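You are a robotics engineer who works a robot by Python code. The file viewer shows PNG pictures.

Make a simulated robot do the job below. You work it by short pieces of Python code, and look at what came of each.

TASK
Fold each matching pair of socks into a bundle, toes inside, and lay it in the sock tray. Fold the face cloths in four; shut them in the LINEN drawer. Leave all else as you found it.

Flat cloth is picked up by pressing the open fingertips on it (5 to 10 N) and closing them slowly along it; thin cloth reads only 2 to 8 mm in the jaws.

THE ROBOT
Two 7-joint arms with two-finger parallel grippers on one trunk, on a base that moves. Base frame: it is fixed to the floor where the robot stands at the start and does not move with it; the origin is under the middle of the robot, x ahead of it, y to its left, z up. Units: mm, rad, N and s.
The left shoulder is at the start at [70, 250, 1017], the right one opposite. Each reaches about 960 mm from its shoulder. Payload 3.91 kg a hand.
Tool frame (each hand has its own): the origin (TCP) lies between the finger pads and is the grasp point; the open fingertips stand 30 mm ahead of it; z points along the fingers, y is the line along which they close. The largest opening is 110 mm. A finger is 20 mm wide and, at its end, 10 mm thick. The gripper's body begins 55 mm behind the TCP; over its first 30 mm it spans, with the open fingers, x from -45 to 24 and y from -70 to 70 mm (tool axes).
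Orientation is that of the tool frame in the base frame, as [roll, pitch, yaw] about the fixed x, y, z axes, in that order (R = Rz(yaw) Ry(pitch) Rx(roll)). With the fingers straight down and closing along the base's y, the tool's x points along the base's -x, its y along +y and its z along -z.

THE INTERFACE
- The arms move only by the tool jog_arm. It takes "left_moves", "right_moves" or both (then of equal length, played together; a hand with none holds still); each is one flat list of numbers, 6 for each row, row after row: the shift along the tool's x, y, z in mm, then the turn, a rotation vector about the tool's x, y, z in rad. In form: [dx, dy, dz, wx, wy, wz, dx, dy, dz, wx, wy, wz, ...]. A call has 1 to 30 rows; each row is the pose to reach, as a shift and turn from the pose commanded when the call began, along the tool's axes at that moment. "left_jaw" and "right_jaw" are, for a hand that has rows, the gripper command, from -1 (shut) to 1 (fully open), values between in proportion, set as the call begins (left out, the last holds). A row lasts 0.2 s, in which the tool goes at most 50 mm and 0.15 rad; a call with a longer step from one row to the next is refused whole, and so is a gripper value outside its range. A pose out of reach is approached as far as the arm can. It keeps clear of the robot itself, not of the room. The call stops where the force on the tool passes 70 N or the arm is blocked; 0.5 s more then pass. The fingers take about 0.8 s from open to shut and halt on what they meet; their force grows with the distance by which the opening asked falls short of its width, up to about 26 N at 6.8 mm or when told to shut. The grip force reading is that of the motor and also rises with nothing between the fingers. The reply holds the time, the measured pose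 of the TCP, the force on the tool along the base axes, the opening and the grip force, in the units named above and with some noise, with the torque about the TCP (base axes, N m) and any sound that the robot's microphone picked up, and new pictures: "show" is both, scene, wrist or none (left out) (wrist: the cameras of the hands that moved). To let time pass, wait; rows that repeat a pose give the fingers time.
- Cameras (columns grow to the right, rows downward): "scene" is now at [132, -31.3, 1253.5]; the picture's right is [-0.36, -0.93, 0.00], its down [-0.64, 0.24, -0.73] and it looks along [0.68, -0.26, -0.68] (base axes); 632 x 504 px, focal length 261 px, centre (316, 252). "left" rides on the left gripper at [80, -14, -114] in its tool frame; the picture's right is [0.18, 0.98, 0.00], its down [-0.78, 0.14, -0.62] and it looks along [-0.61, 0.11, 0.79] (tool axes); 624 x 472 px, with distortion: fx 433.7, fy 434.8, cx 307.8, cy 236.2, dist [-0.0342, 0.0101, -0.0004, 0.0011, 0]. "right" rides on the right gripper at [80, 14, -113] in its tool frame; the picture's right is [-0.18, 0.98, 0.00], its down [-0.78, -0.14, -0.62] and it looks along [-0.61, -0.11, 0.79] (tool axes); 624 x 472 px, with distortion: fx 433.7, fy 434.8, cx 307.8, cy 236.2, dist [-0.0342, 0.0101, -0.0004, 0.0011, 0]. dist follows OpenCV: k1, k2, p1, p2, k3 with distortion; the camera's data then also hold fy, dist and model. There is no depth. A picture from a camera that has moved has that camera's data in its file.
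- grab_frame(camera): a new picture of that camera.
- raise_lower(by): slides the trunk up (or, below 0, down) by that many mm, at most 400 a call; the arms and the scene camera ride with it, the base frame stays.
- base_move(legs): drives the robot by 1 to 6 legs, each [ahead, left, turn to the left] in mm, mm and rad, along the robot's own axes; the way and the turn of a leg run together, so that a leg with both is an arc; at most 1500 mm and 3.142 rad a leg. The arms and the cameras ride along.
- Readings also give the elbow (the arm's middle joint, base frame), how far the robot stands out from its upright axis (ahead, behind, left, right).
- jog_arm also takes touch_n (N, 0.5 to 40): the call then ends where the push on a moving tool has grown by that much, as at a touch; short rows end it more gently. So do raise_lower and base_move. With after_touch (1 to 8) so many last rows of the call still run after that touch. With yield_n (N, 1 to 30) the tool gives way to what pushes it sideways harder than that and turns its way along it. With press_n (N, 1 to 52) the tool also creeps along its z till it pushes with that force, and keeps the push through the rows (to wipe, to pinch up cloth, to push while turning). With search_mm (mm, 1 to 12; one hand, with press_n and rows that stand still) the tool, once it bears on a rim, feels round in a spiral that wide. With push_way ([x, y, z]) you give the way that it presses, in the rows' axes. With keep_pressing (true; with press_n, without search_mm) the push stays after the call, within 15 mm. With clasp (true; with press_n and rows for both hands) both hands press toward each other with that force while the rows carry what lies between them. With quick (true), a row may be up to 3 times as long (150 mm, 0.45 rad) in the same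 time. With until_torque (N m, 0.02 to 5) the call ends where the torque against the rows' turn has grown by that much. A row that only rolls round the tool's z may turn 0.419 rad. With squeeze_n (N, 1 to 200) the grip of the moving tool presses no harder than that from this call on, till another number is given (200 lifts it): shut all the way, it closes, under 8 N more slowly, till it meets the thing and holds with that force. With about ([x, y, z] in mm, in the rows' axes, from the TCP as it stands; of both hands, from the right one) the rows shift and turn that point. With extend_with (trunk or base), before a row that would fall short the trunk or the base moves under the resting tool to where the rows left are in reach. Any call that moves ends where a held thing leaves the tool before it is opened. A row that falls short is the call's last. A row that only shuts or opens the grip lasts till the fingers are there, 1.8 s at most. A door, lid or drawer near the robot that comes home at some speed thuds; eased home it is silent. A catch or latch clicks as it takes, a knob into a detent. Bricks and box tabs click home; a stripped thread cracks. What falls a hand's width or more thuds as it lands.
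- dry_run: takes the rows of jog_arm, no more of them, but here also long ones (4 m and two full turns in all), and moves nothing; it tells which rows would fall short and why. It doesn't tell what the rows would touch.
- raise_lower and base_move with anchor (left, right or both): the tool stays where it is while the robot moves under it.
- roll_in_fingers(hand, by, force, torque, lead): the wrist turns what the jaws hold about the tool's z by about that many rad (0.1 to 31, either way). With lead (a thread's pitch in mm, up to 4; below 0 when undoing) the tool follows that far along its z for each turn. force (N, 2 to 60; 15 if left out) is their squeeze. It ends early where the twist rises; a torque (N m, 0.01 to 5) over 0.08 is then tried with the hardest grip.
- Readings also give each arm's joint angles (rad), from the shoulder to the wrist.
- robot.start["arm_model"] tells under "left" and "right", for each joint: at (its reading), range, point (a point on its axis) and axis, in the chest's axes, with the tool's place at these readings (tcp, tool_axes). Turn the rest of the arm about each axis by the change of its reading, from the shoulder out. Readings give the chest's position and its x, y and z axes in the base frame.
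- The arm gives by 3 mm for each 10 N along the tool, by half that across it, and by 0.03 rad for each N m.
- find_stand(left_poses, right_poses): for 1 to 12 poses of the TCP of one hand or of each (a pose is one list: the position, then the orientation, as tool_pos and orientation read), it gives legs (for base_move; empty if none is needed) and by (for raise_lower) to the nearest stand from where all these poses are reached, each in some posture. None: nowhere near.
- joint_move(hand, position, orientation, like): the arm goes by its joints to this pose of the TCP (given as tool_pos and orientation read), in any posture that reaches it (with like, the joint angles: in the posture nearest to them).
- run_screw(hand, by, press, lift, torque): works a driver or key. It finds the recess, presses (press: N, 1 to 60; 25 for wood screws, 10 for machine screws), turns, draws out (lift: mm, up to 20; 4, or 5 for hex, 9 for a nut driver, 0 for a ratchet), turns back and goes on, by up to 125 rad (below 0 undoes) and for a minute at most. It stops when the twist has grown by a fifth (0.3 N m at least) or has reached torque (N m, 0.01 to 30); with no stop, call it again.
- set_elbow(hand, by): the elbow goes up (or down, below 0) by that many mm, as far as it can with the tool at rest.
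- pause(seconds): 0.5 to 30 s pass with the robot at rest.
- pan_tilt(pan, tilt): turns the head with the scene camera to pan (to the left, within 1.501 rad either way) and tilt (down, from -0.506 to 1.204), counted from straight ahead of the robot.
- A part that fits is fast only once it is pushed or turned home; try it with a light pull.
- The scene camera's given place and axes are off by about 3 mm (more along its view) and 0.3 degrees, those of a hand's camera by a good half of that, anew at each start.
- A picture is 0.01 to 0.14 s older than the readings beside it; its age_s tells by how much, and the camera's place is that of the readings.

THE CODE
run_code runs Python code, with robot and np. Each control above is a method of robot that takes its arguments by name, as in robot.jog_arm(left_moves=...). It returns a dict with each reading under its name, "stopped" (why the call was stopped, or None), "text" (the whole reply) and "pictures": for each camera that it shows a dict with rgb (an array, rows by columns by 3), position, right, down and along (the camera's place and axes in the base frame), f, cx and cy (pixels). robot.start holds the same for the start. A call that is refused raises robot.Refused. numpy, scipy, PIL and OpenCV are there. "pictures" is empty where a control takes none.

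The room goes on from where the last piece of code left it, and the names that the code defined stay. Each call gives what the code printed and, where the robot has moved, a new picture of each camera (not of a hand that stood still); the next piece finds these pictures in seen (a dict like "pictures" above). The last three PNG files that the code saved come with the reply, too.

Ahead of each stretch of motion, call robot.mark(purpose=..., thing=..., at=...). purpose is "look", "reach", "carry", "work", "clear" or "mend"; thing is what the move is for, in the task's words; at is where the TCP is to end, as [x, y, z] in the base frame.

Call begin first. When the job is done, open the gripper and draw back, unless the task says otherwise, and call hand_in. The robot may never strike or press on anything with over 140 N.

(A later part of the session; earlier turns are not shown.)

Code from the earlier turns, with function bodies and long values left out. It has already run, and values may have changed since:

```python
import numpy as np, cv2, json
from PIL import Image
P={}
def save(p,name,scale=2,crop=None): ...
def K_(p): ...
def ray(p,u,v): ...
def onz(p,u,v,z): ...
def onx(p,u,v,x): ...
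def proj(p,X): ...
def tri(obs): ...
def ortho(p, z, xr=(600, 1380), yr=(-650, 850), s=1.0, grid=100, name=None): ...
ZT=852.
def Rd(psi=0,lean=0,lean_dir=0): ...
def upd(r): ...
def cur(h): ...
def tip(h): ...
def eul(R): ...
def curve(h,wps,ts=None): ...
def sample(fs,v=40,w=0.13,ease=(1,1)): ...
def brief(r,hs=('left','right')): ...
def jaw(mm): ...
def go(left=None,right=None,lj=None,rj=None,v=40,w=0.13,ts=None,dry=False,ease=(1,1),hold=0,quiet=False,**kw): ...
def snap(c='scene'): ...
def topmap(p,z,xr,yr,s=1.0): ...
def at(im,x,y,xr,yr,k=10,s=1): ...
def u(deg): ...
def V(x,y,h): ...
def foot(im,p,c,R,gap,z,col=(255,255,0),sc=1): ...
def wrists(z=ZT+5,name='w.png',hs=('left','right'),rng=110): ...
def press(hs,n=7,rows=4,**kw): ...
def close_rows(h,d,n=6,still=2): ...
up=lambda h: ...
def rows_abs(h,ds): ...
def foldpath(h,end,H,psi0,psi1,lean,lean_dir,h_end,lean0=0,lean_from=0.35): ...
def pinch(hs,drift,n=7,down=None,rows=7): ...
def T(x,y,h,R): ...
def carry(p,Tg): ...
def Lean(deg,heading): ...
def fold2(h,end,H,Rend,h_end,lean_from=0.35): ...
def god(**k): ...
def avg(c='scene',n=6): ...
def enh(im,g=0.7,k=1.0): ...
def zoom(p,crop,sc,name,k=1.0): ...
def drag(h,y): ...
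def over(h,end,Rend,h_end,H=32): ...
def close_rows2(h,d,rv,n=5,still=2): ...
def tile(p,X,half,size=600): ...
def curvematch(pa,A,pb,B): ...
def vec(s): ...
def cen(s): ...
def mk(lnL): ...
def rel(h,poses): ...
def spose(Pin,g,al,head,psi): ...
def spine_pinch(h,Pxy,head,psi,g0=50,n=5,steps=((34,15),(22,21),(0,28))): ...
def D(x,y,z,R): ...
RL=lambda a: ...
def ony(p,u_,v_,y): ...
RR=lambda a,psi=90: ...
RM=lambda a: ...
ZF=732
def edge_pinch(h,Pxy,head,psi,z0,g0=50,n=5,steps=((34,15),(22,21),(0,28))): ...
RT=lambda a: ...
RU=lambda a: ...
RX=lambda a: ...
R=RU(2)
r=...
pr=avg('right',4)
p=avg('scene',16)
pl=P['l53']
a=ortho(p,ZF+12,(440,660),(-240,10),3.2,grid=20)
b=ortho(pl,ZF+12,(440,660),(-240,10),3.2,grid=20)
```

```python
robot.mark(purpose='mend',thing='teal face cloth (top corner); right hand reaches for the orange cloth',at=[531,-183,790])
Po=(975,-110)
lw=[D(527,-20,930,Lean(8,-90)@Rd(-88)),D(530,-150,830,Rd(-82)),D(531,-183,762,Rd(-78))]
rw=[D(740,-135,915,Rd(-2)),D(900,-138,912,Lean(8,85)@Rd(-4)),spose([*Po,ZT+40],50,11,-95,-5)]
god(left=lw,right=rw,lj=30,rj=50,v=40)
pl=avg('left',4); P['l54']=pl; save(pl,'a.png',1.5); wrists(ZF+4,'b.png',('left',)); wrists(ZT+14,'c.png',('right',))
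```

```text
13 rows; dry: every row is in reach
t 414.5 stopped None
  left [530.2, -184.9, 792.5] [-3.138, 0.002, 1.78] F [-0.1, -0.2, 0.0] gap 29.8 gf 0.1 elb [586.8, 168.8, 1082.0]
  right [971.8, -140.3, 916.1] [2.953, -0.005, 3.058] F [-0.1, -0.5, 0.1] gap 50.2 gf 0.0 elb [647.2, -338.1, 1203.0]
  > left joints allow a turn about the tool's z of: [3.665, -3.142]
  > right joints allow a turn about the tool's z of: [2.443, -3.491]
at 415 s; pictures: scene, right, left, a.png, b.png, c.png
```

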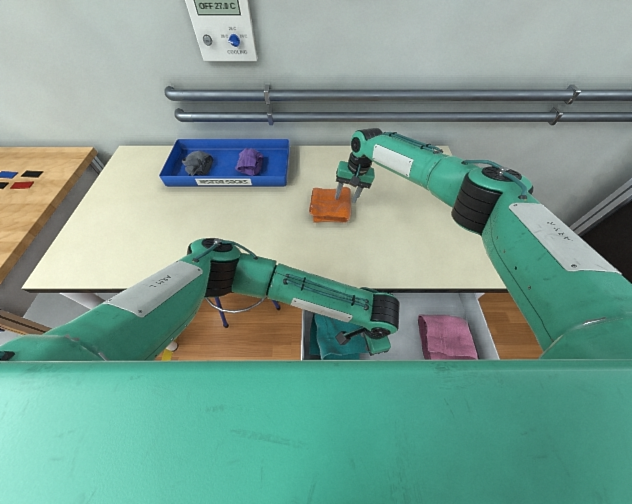

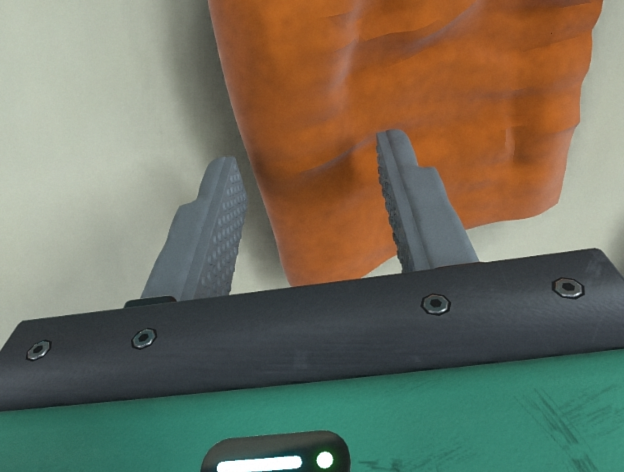

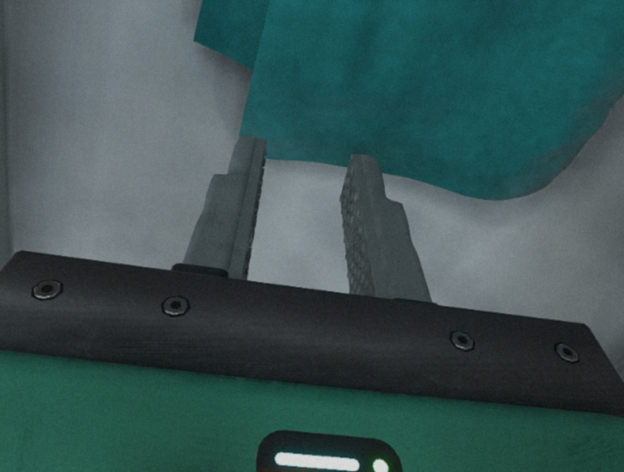

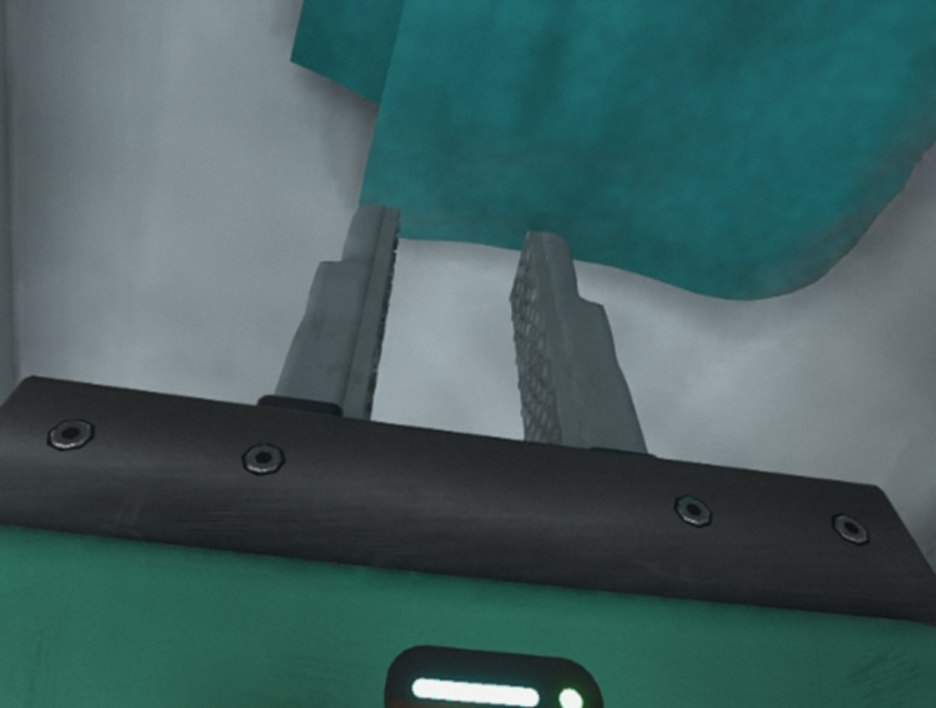

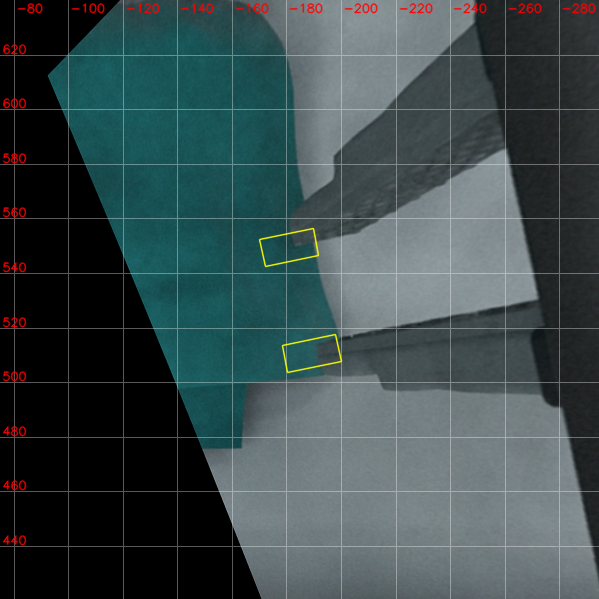

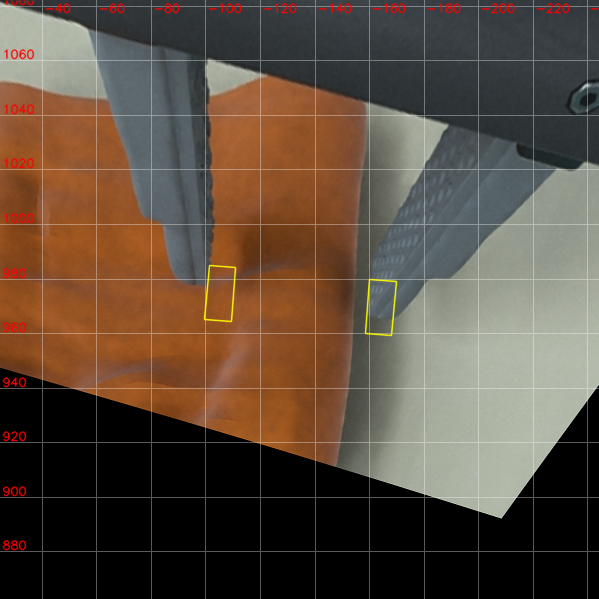

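```python
robot.mark(purpose='mend',thing='teal face cloth (top corner)',at=[544,-184,764])
go(left=[D(531,-186,ZF+7,Rd(-78))],v=12,quiet=True)
r=pinch(('left',),{'left':13*u(12)},n=6,down={'left':(0,0,-3)},rows=5)
print(tip('left'))
pl=avg('left',4); P['l55']=pl; save(pl,'a.png',1.5)
```

```text
t 417.2 stopped None
  left [531.7, -186.1, 763.8] [-3.14, 0.002, 1.778] F [0.0, 1.1, 6.8] gap 29.8 gf 0.2 elb [579.0, 161.9, 1072.9]
  > left_mean force: [0.09, 0.89, 5.66]
  > right_mean force: [-0.27, -0.42, -0.28]
  > left joints allow a turn about the tool's z of: [3.665, -3.316]
t 419.0 stopped None
  left [543.7, -183.6, 764.2] [-3.137, 0.002, 1.786] F [-1.2, -0.9, 5.5] gap 4.5 gf 22.9 elb [580.9, 165.9, 1075.2]
  > left_mean force: [-1.25, -0.76, 6.09]
  > right_mean force: [-0.32, -0.4, -0.29]
  > left joints allow a turn about the tool's z of: [3.491, -3.316]
[ 543.6 -183.7  734.2]
at 419 s; pictures: scene, left, a.png
```

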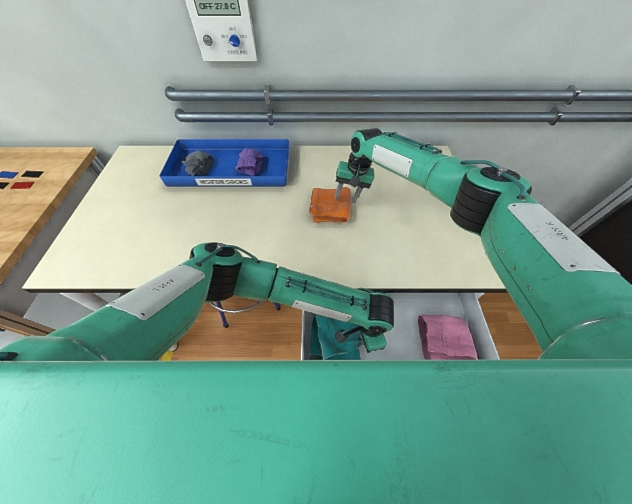

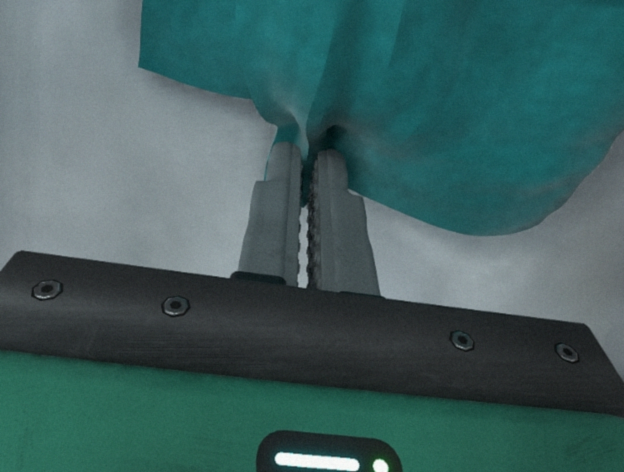

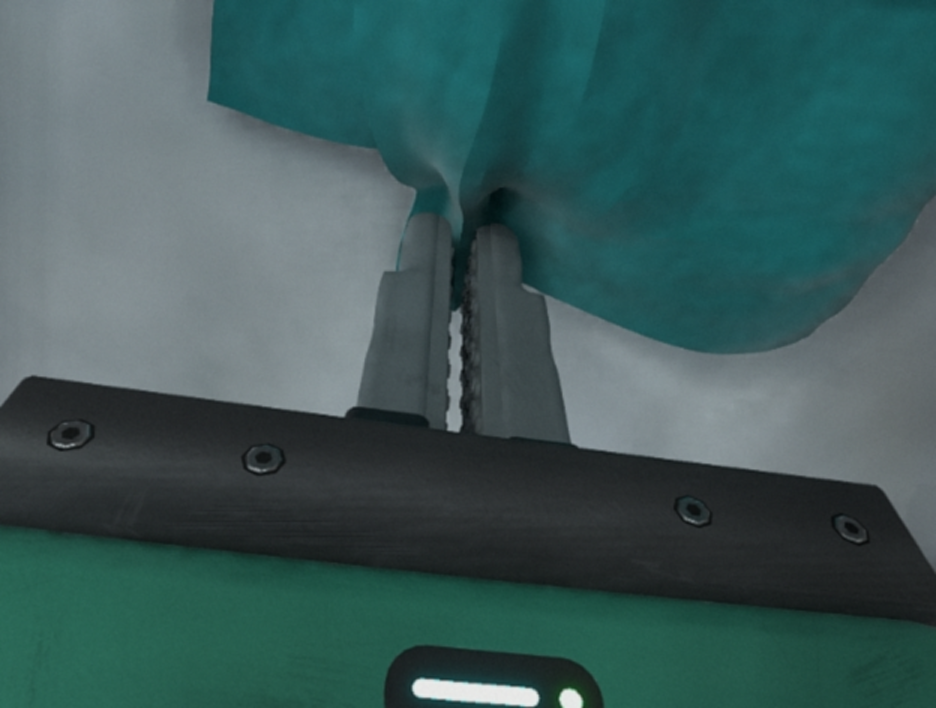

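```python
robot.mark(purpose='mend',thing='teal face cloth (top corner)',at=[541,-157,782])
god(left=[D(544,-179,ZF+24,Rd(-80)),D(543,-163,ZF+40,Rd(-88)),D(541,-152,ZF+36,Rd(-94)),D(540,-155,ZF+21,Rd(-95))],v=10)
pl=avg('left',4); P['l56']=pl; save(pl,'a.png',1.5); p=avg('scene',8); zoom(p,(290,280,400,364),10,'b.png'); wrists(ZF+14,'c.png',('left',))
```

```text
10 rows; dry: every row is in reach
t 421.4 stopped None
  left [539.9, -154.6, 781.1] [3.138, -0.005, 1.484] F [0.3, -0.2, 0.6] gap 4.2 gf 23.3 elb [597.8, 189.1, 1094.9]
  > left joints allow a turn about the tool's z of: [3.316, -3.665]
at 422 s; pictures: scene, left, a.png, b.png, c.png
```

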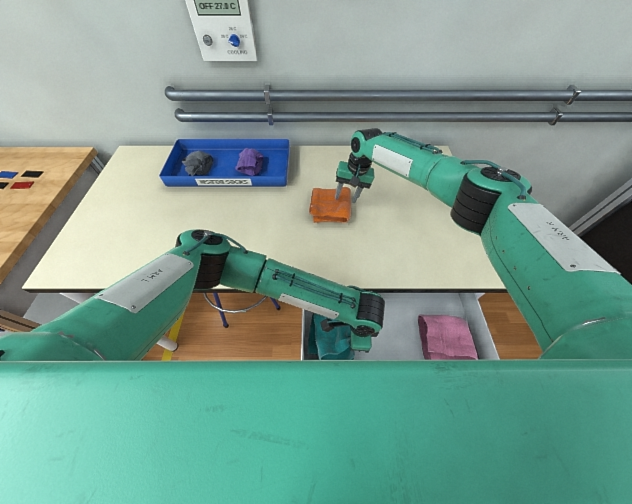

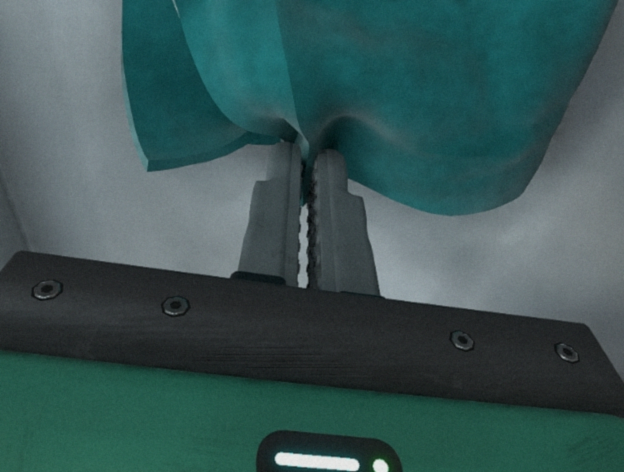

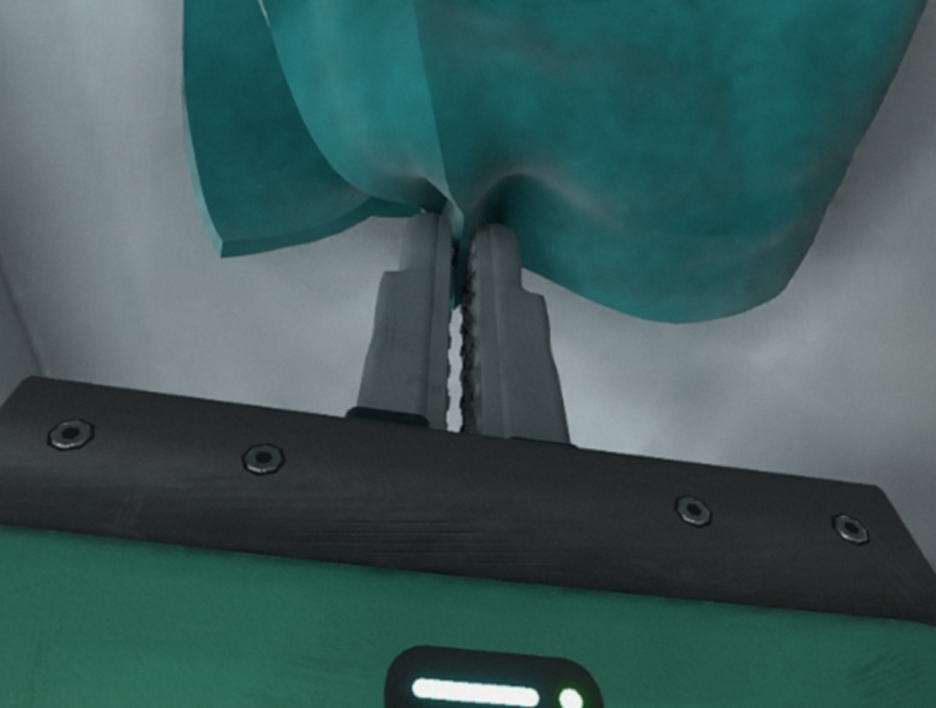

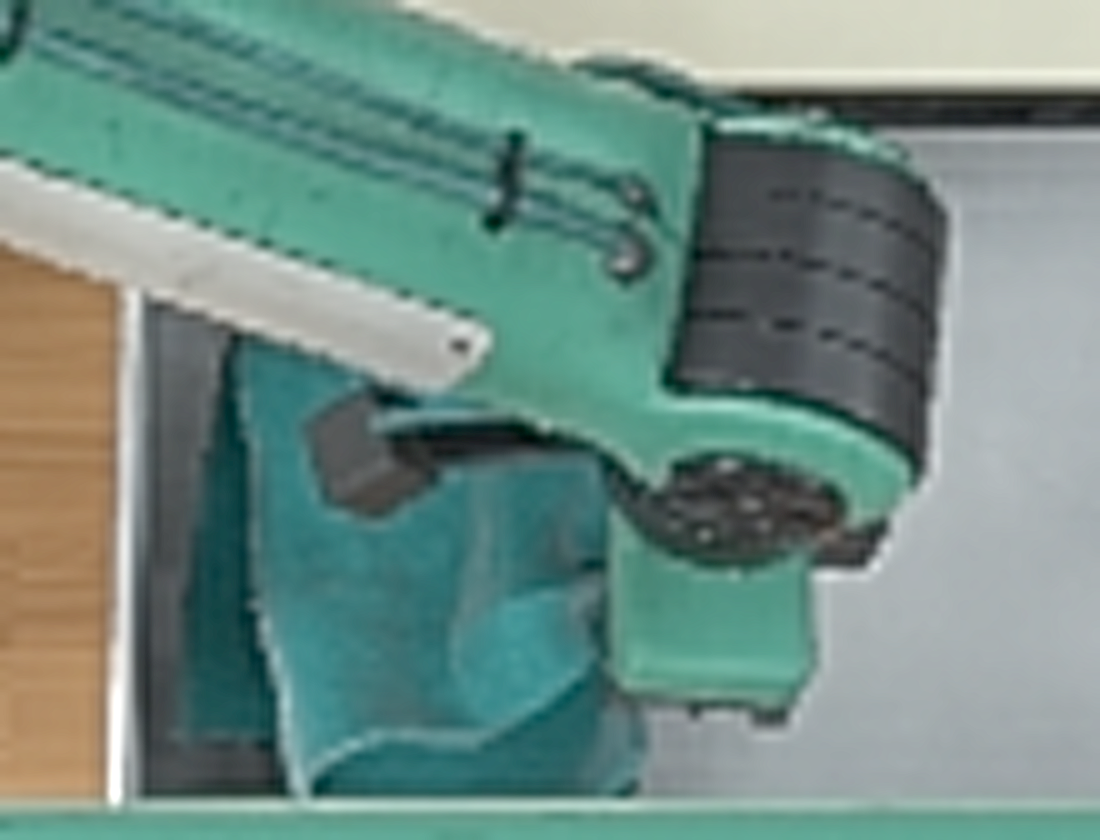

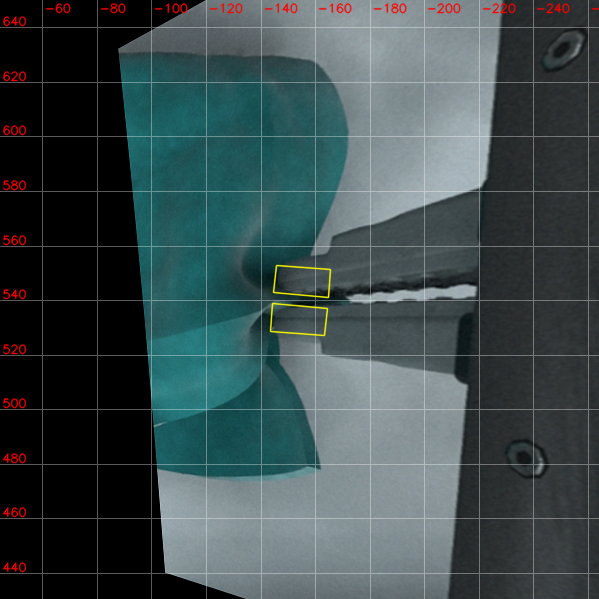

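```python
robot.mark(purpose='clear',thing='teal face cloth',at=[528,-60,940])
R=Rd(-95)
r=upd(robot.jog_arm(left_moves=rel('left',[D(535,-155,ZF+22,R),D(529,-155,ZF+25,R),D(526,-155,ZF+34,R),D(526,-154,ZF+52,R),D(526,-145,ZF+82,Rd(-94)),D(527,-120,ZF+118,Rd(-92)),D(528,-88,ZF+150,Rd(-90)),D(528,-55,ZF+178,Rd(-90))]),left_jaw=jaw(40)))
brief(r,('left',))
pl=avg('left',6); P['l57']=pl; save(pl,'a.png',2); p=avg('scene',10); P['s57']=p; zoom(p,(290,280,400,364),10,'b.png'); ortho(pl,ZF+12,(440,660),(-240,10),3.2,grid=20,name='c.png');
```

```text
t 423.7 stopped None
  left [528.9, -53.8, 940.0] [-3.138, 0.002, 1.567] F [-0.1, -0.3, -0.1] gap 40.3 gf 0.0 elb [632.1, 298.8, 1176.0]
  > left joints allow a turn about the tool's z of: [3.665, -2.967]
at 424 s; pictures: scene, left, a.png, b.png, c.png
```

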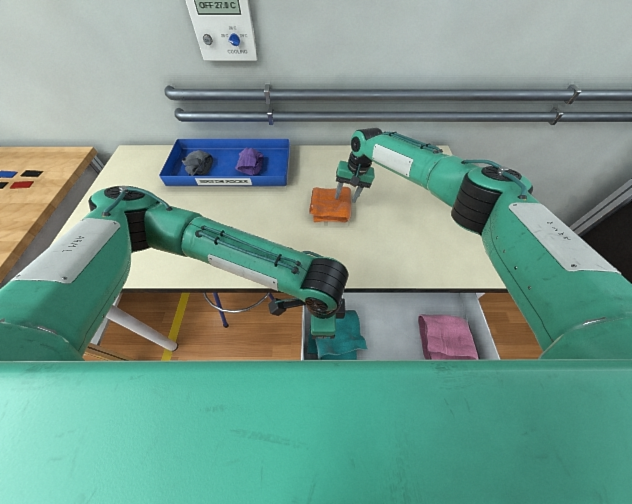

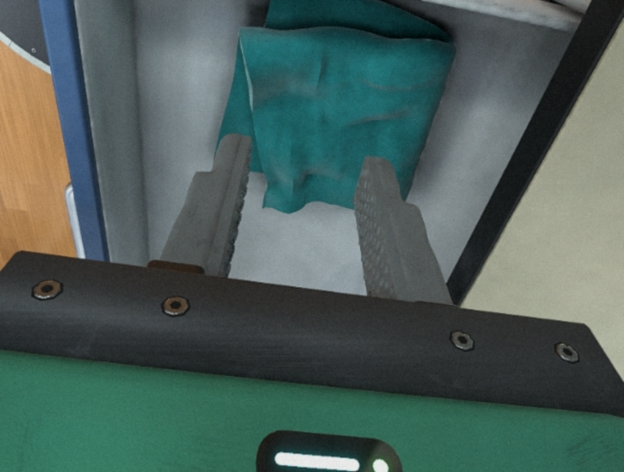

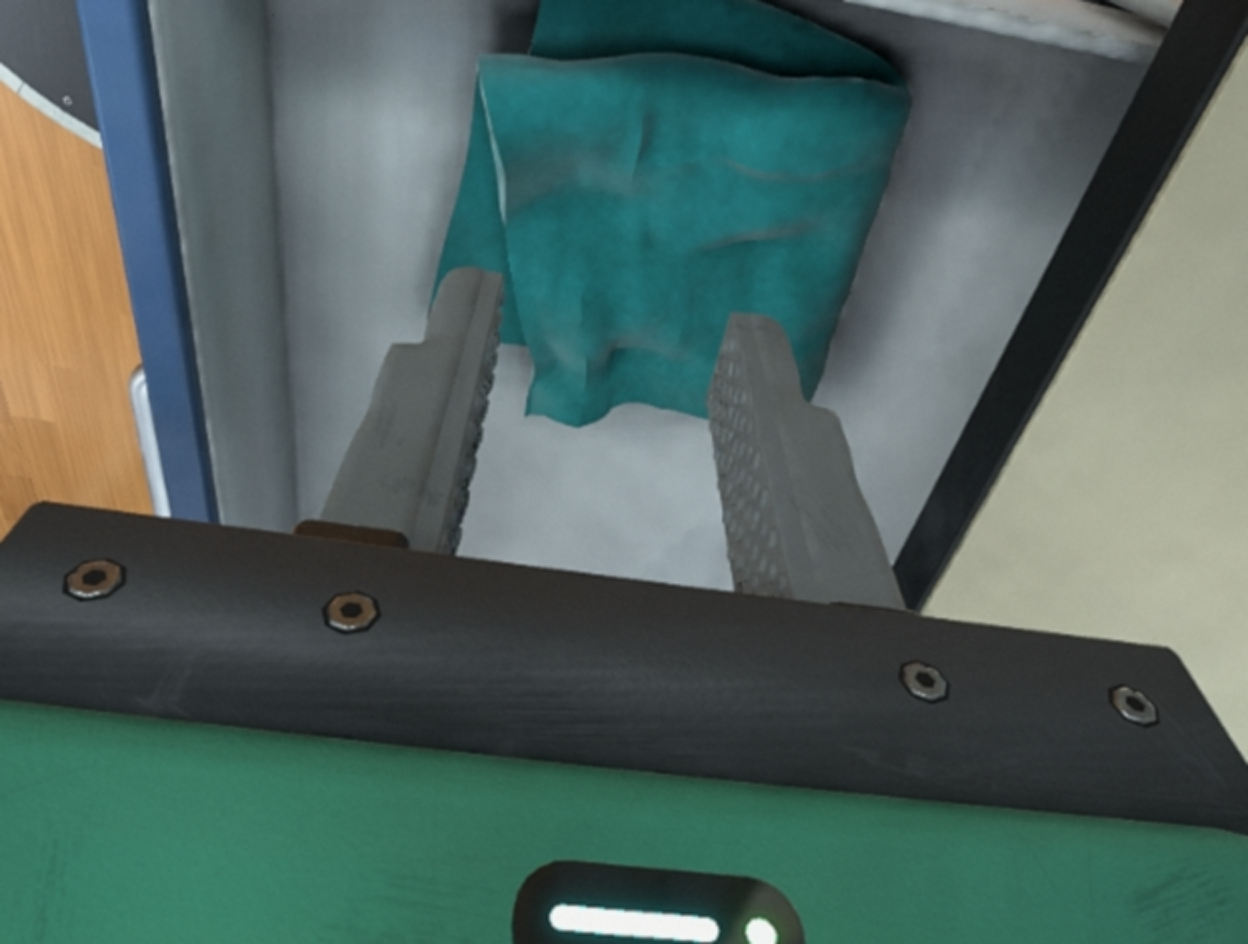

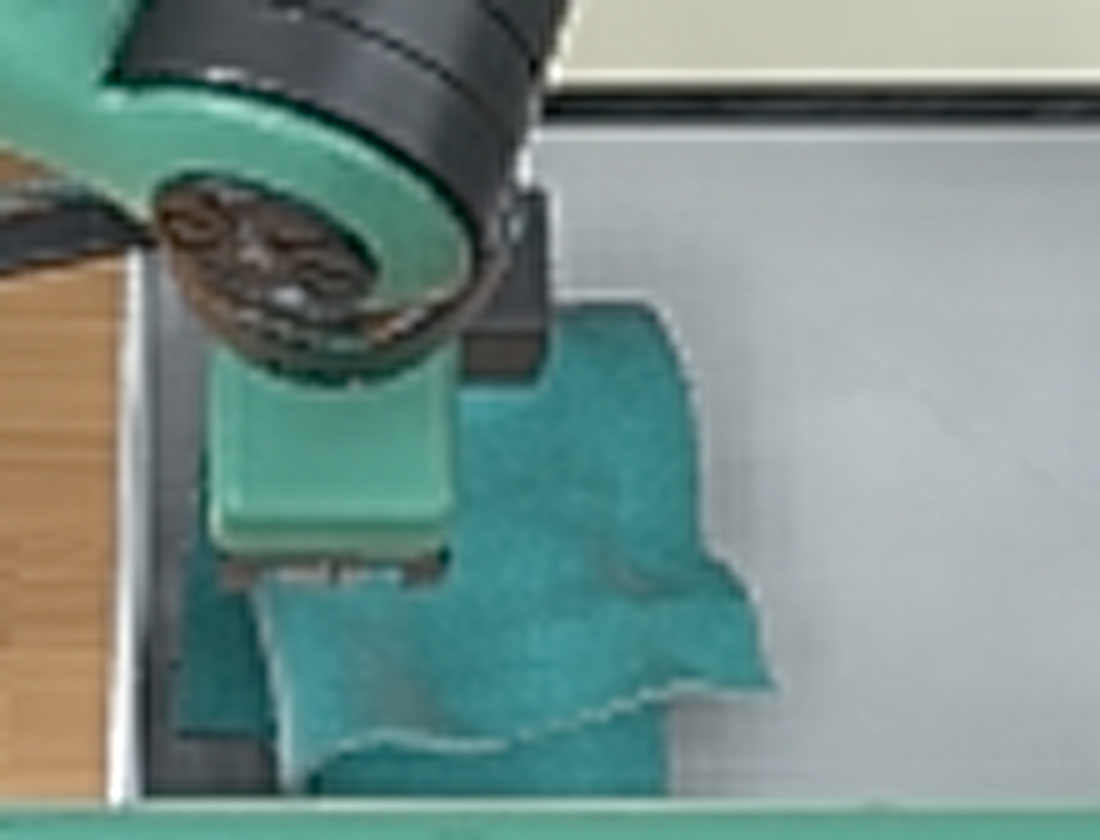

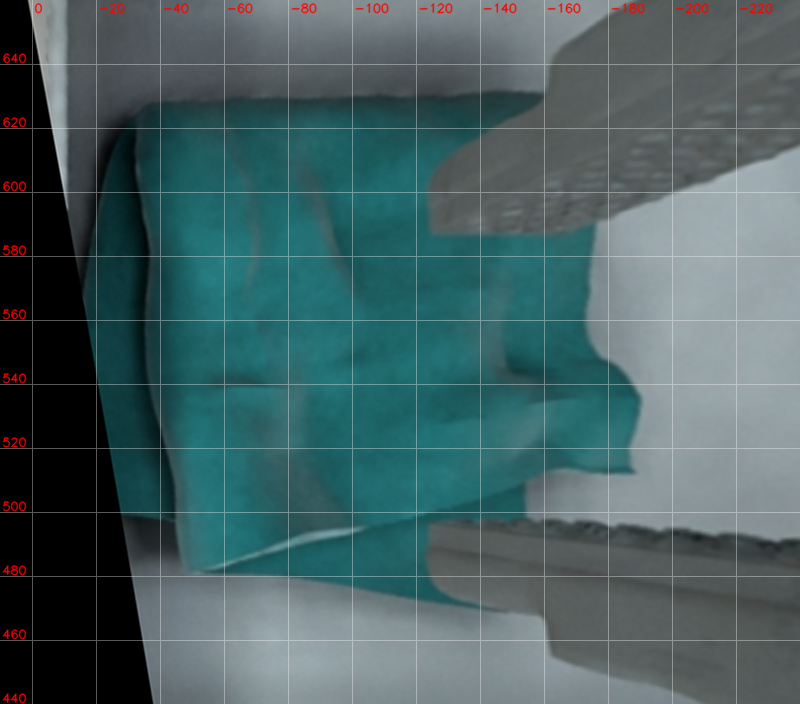

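```python
robot.mark(purpose='mend',thing='teal face cloth (top layer)',at=[496,-120,805])
RS=lambda a: Lean(a,90)@Rd(0)
god(left=[D(510,-95,850,Rd(-40)),D(496,-120,ZF+45,RS(5))],lj=36,v=35)
pl=avg('left',6); P['l58']=pl; save(pl,'a.png',2); wrists(ZF+12,'b.png',('left',),rng=80)
```

```text
15 rows; dry: every row is in reach
t 427.0 stopped None
  left [496.1, -122.4, 806.6] [3.058, 0.0, 3.14] F [0.0, -0.2, 0.1] gap 36.2 gf 0.0 elb [539.9, 228.1, 1024.9]
  > left joints allow a turn about the tool's z of: [5.236, -2.094]
at 427 s; pictures: scene, left, a.png, b.png
```

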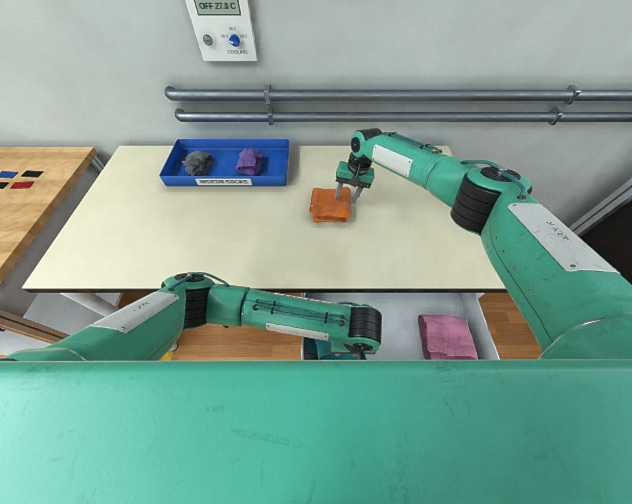

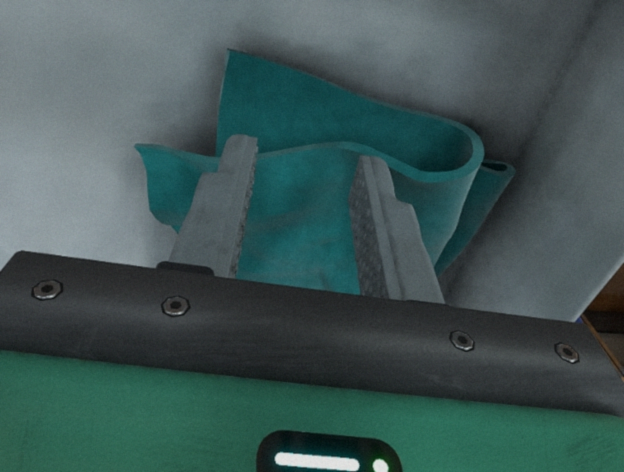

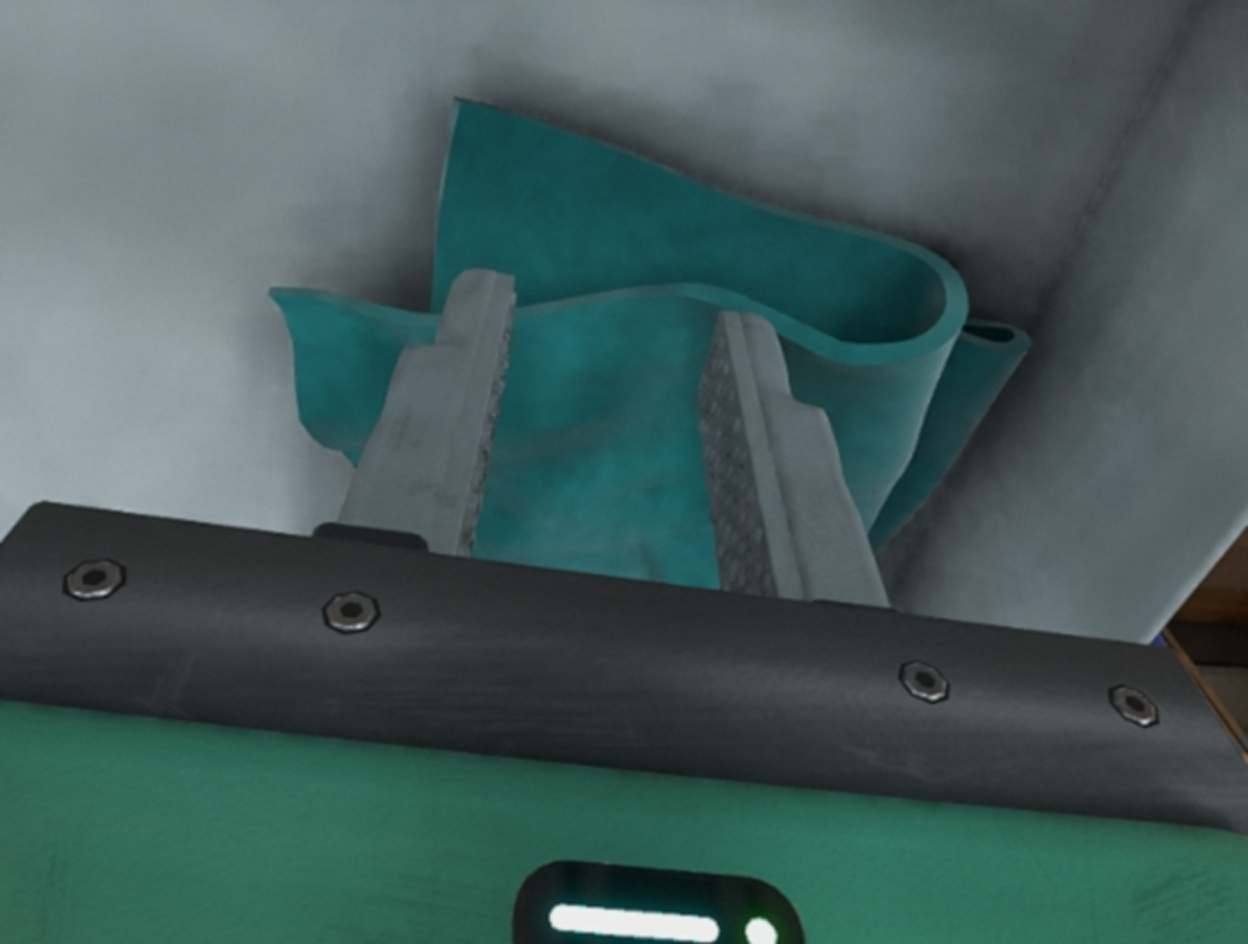

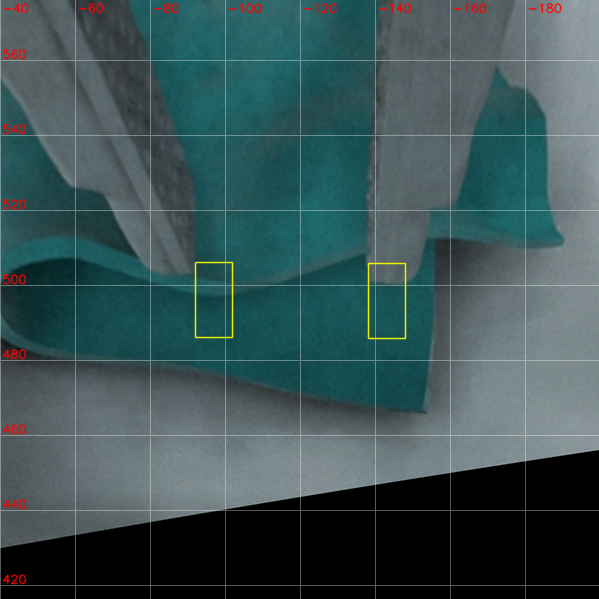

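```python
robot.mark(purpose='mend',thing='teal face cloth (top layer)',at=[498,-105,770])
psi=-8.5
RS2=lambda a: Lean(a,90+psi)@Rd(psi)
r=go(left=[D(496.5,-120,ZF+13,RS2(7))],v=12)
M0=np.array(r['left_moment']); F0=np.array(r['left_wrist_force']); print('M0',M0)
r=upd(robot.jog_arm(left_moves=[0.]*6*6,press_n=5)); brief(r,('left',)); print(r['left_moment'],tip('left'))
pl=avg('left',4); P['l59']=pl; save(pl,'a.png',2)
```

```text
t 428.6 stopped None
  left [496.0, -124.5, 774.5] [3.018, 0.0, 2.99] F [-0.2, 0.3, 0.9] gap 36.2 gf 0.1 elb [539.1, 215.2, 1024.0]
  > left joints allow a turn about the tool's z of: [5.061, -2.269]
M0 [ 0. -0. -0.]
t 430.3 stopped None
  left [496.4, -123.9, 770.4] [3.018, 0.002, 2.991] F [0.7, 0.2, 4.0] gap 36.2 gf 0.0 elb [537.0, 215.0, 1023.2]
  > left_mean force: [0.25, -0.31, 2.22]
  > right_mean force: [-0.16, -0.51, -0.08]
  > left joints allow a turn about the tool's z of: [5.061, -2.269]
[0.03, -0.02, -0.01] [ 497.  -120.3  740.6]
at 430 s; pictures: scene, left, a.png
```

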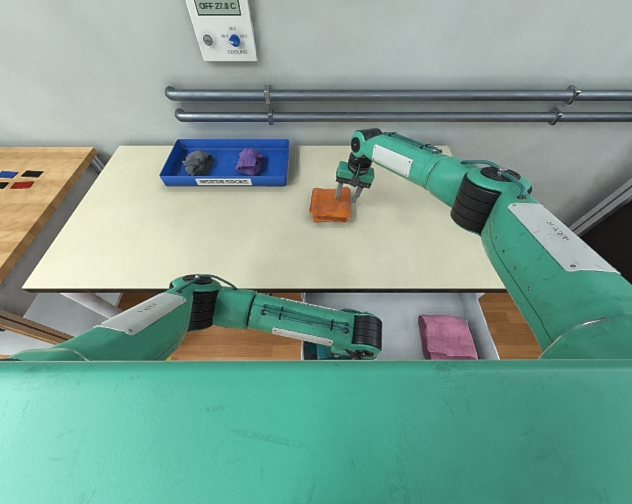

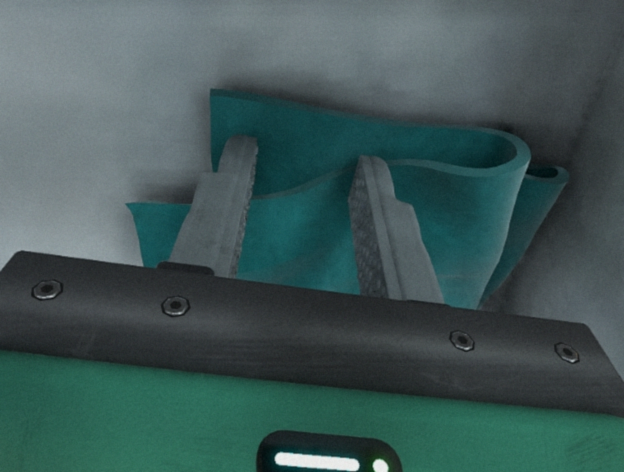

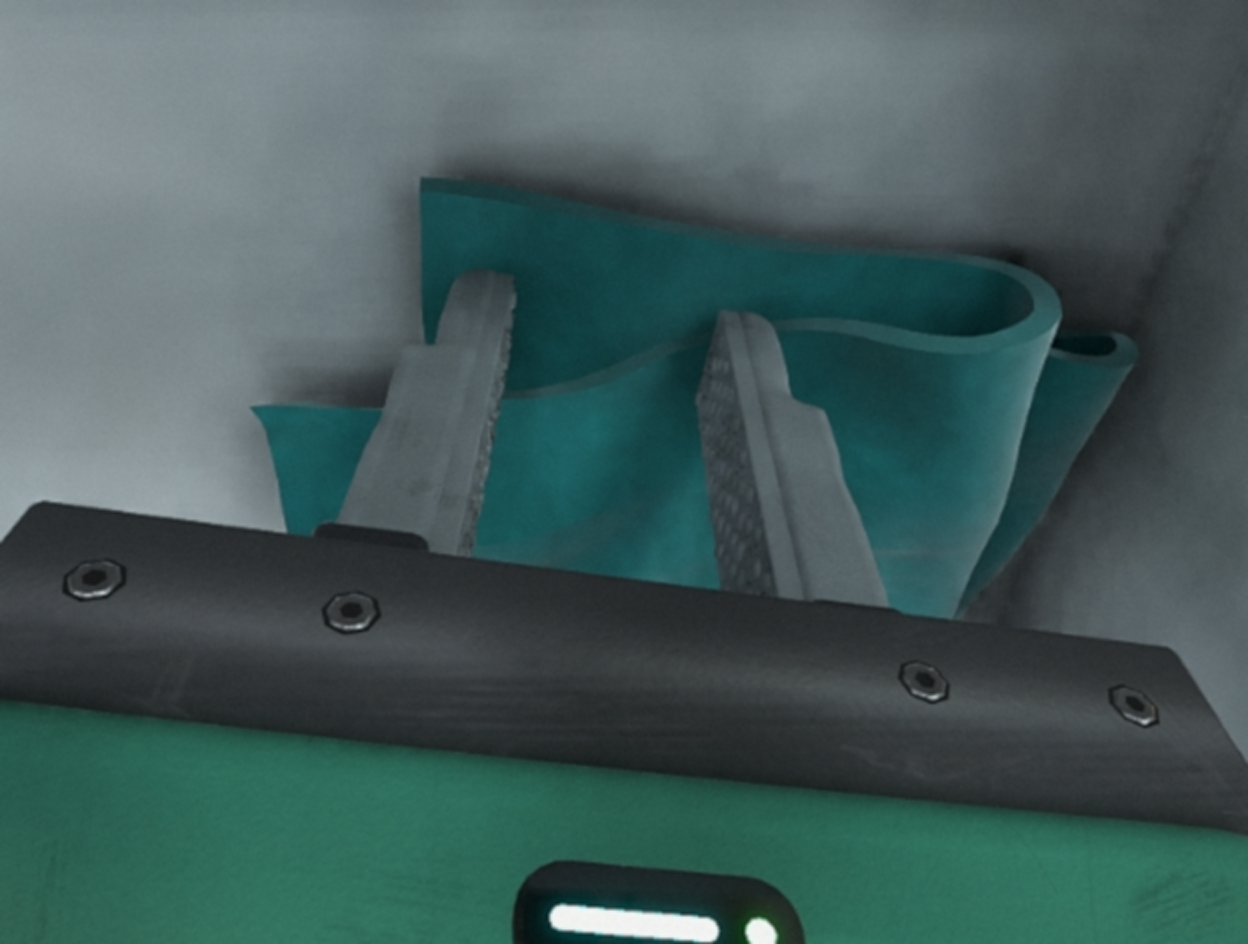

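```python
dirv=u(90+psi); c0=tip('left'); P1=c0-dirv*23
for g in (45,54,63,72):
    a=np.degrees(np.arctan(5.6/(g+10))); R=RS2(a); c=P1+dirv*(g+10)/2; c[2]=tip('left')[2]
    r=upd(robot.jog_arm(left_moves=rel('left',[D(*c,R)]),left_jaw=jaw(g),press_n=4))
    print(g,'gap',r['left_finger_gap'],'F',r['left_wrist_force'],'M',r['left_moment'],tip('left'),r['stopped'])
    if g==54: save(snap('left'),'a.png',1.5)
pl=avg('left',4); P['l60']=pl; save(pl,'b.png',2); wrists(ZF+12,'c.png',('left',),rng=100)
```

```text
45 gap 44.8 F [0.3, -1.1, 2.6] M [0.06, 0.0, -0.03] [ 497.7 -116.   740.6] None
54 gap 53.8 F [0.6, -0.3, 2.6] M [0.07, -0.04, -0.04] [ 498.  -110.6  740. ] None
63 gap 62.7 F [-0.6, -0.1, 2.6] M [0.08, 0.0, 0.01] [ 498.7 -107.1  739.8] None
72 gap 71.7 F [-0.6, -0.6, 2.4] M [0.1, -0.04, -0.02] [ 500.3 -102.3  739.8] None
at 434 s; pictures: scene, left, a.png, b.png, c.png
```

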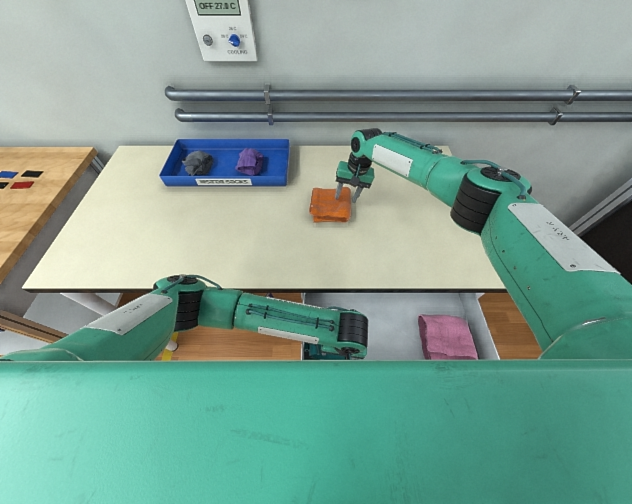

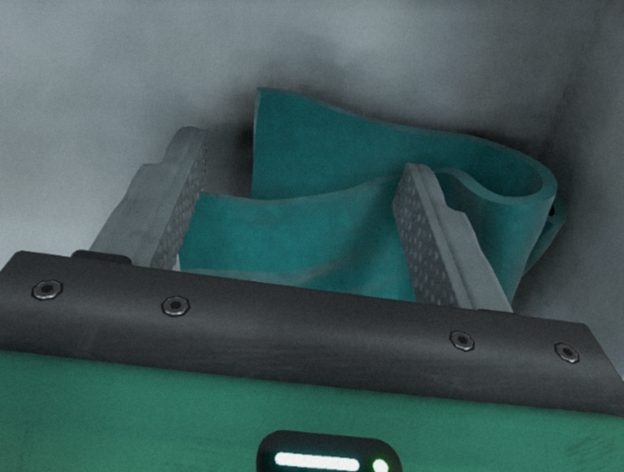

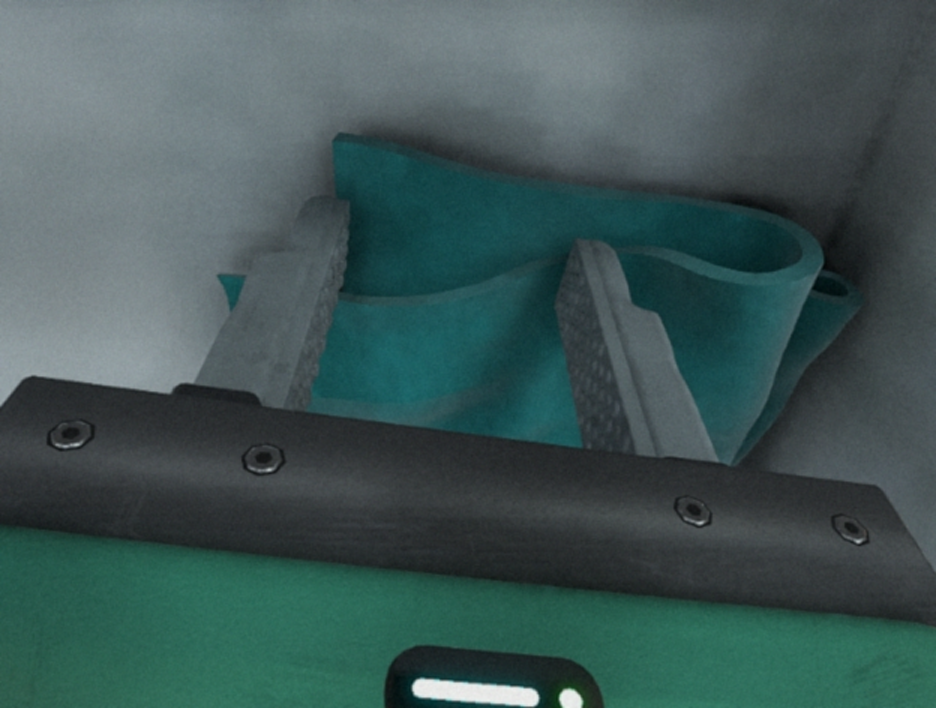

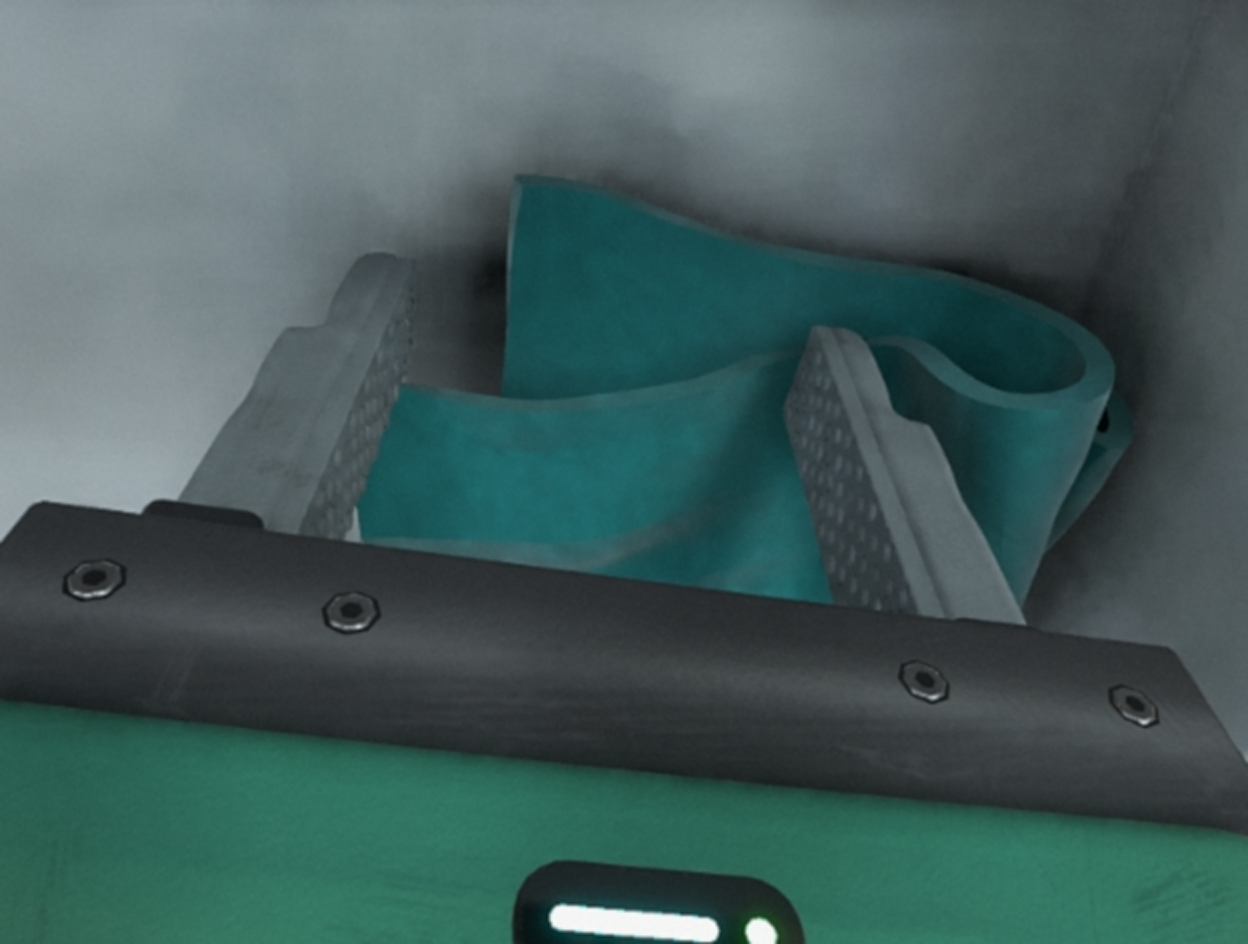

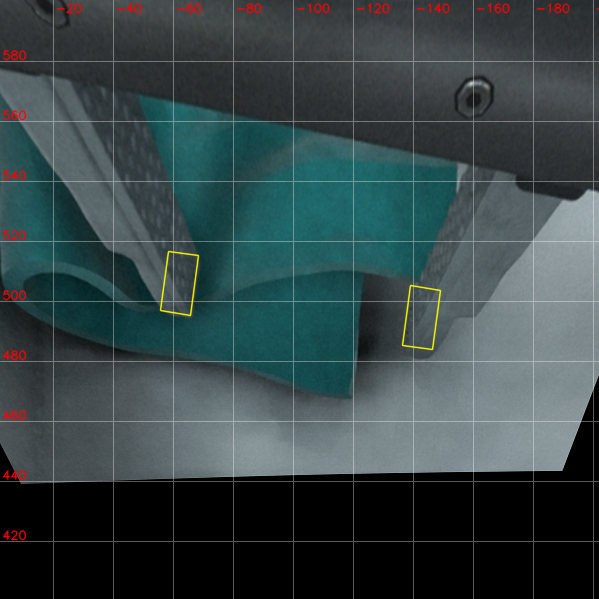

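```python
robot.mark(purpose='mend',thing='teal face cloth (top layer)',at=[497,-124,770])
def pose2(P2,g,a):
    """finger 2 (the +y one) has its tip's middle at P2; a>0 lowers finger 1"""
    R=RS2(a); d=np.cos(np.radians(a))*dirv+up(np.sin(np.radians(a)))
    return D(*(P2-d*(g+10)/2),R)
a0=3.9; P2=tip('left')+(np.cos(np.radians(a0))*dirv+up(np.sin(np.radians(a0))))*41; print(P2)
r=upd(robot.jog_arm(left_moves=rel('left',[pose2(P2,72,-2),pose2(P2-dirv*4,72,-7)]),press_n=3))
P2b=P2-dirv*38
r=upd(robot.jog_arm(left_moves=rel('left',[pose2(P2-dirv*26,36,-11),pose2(P2b,36,-12),pose2(P2b,36,-8)]),left_jaw=jaw(36),press_n=3))
print(r['left_wrist_force'],r['left_moment'],tip('left'))
save(snap('left'),'a.png',1.5); wrists(ZF+12,'b.png',('left',),rng=100)
```

```text
[506.3 -61.8 742.6]
[-0.1, 0.3, 1.6] [0.08, 0.01, -0.01] [ 496.4 -122.4  747.4]
at 436 s; pictures: scene, left, a.png, b.png
```

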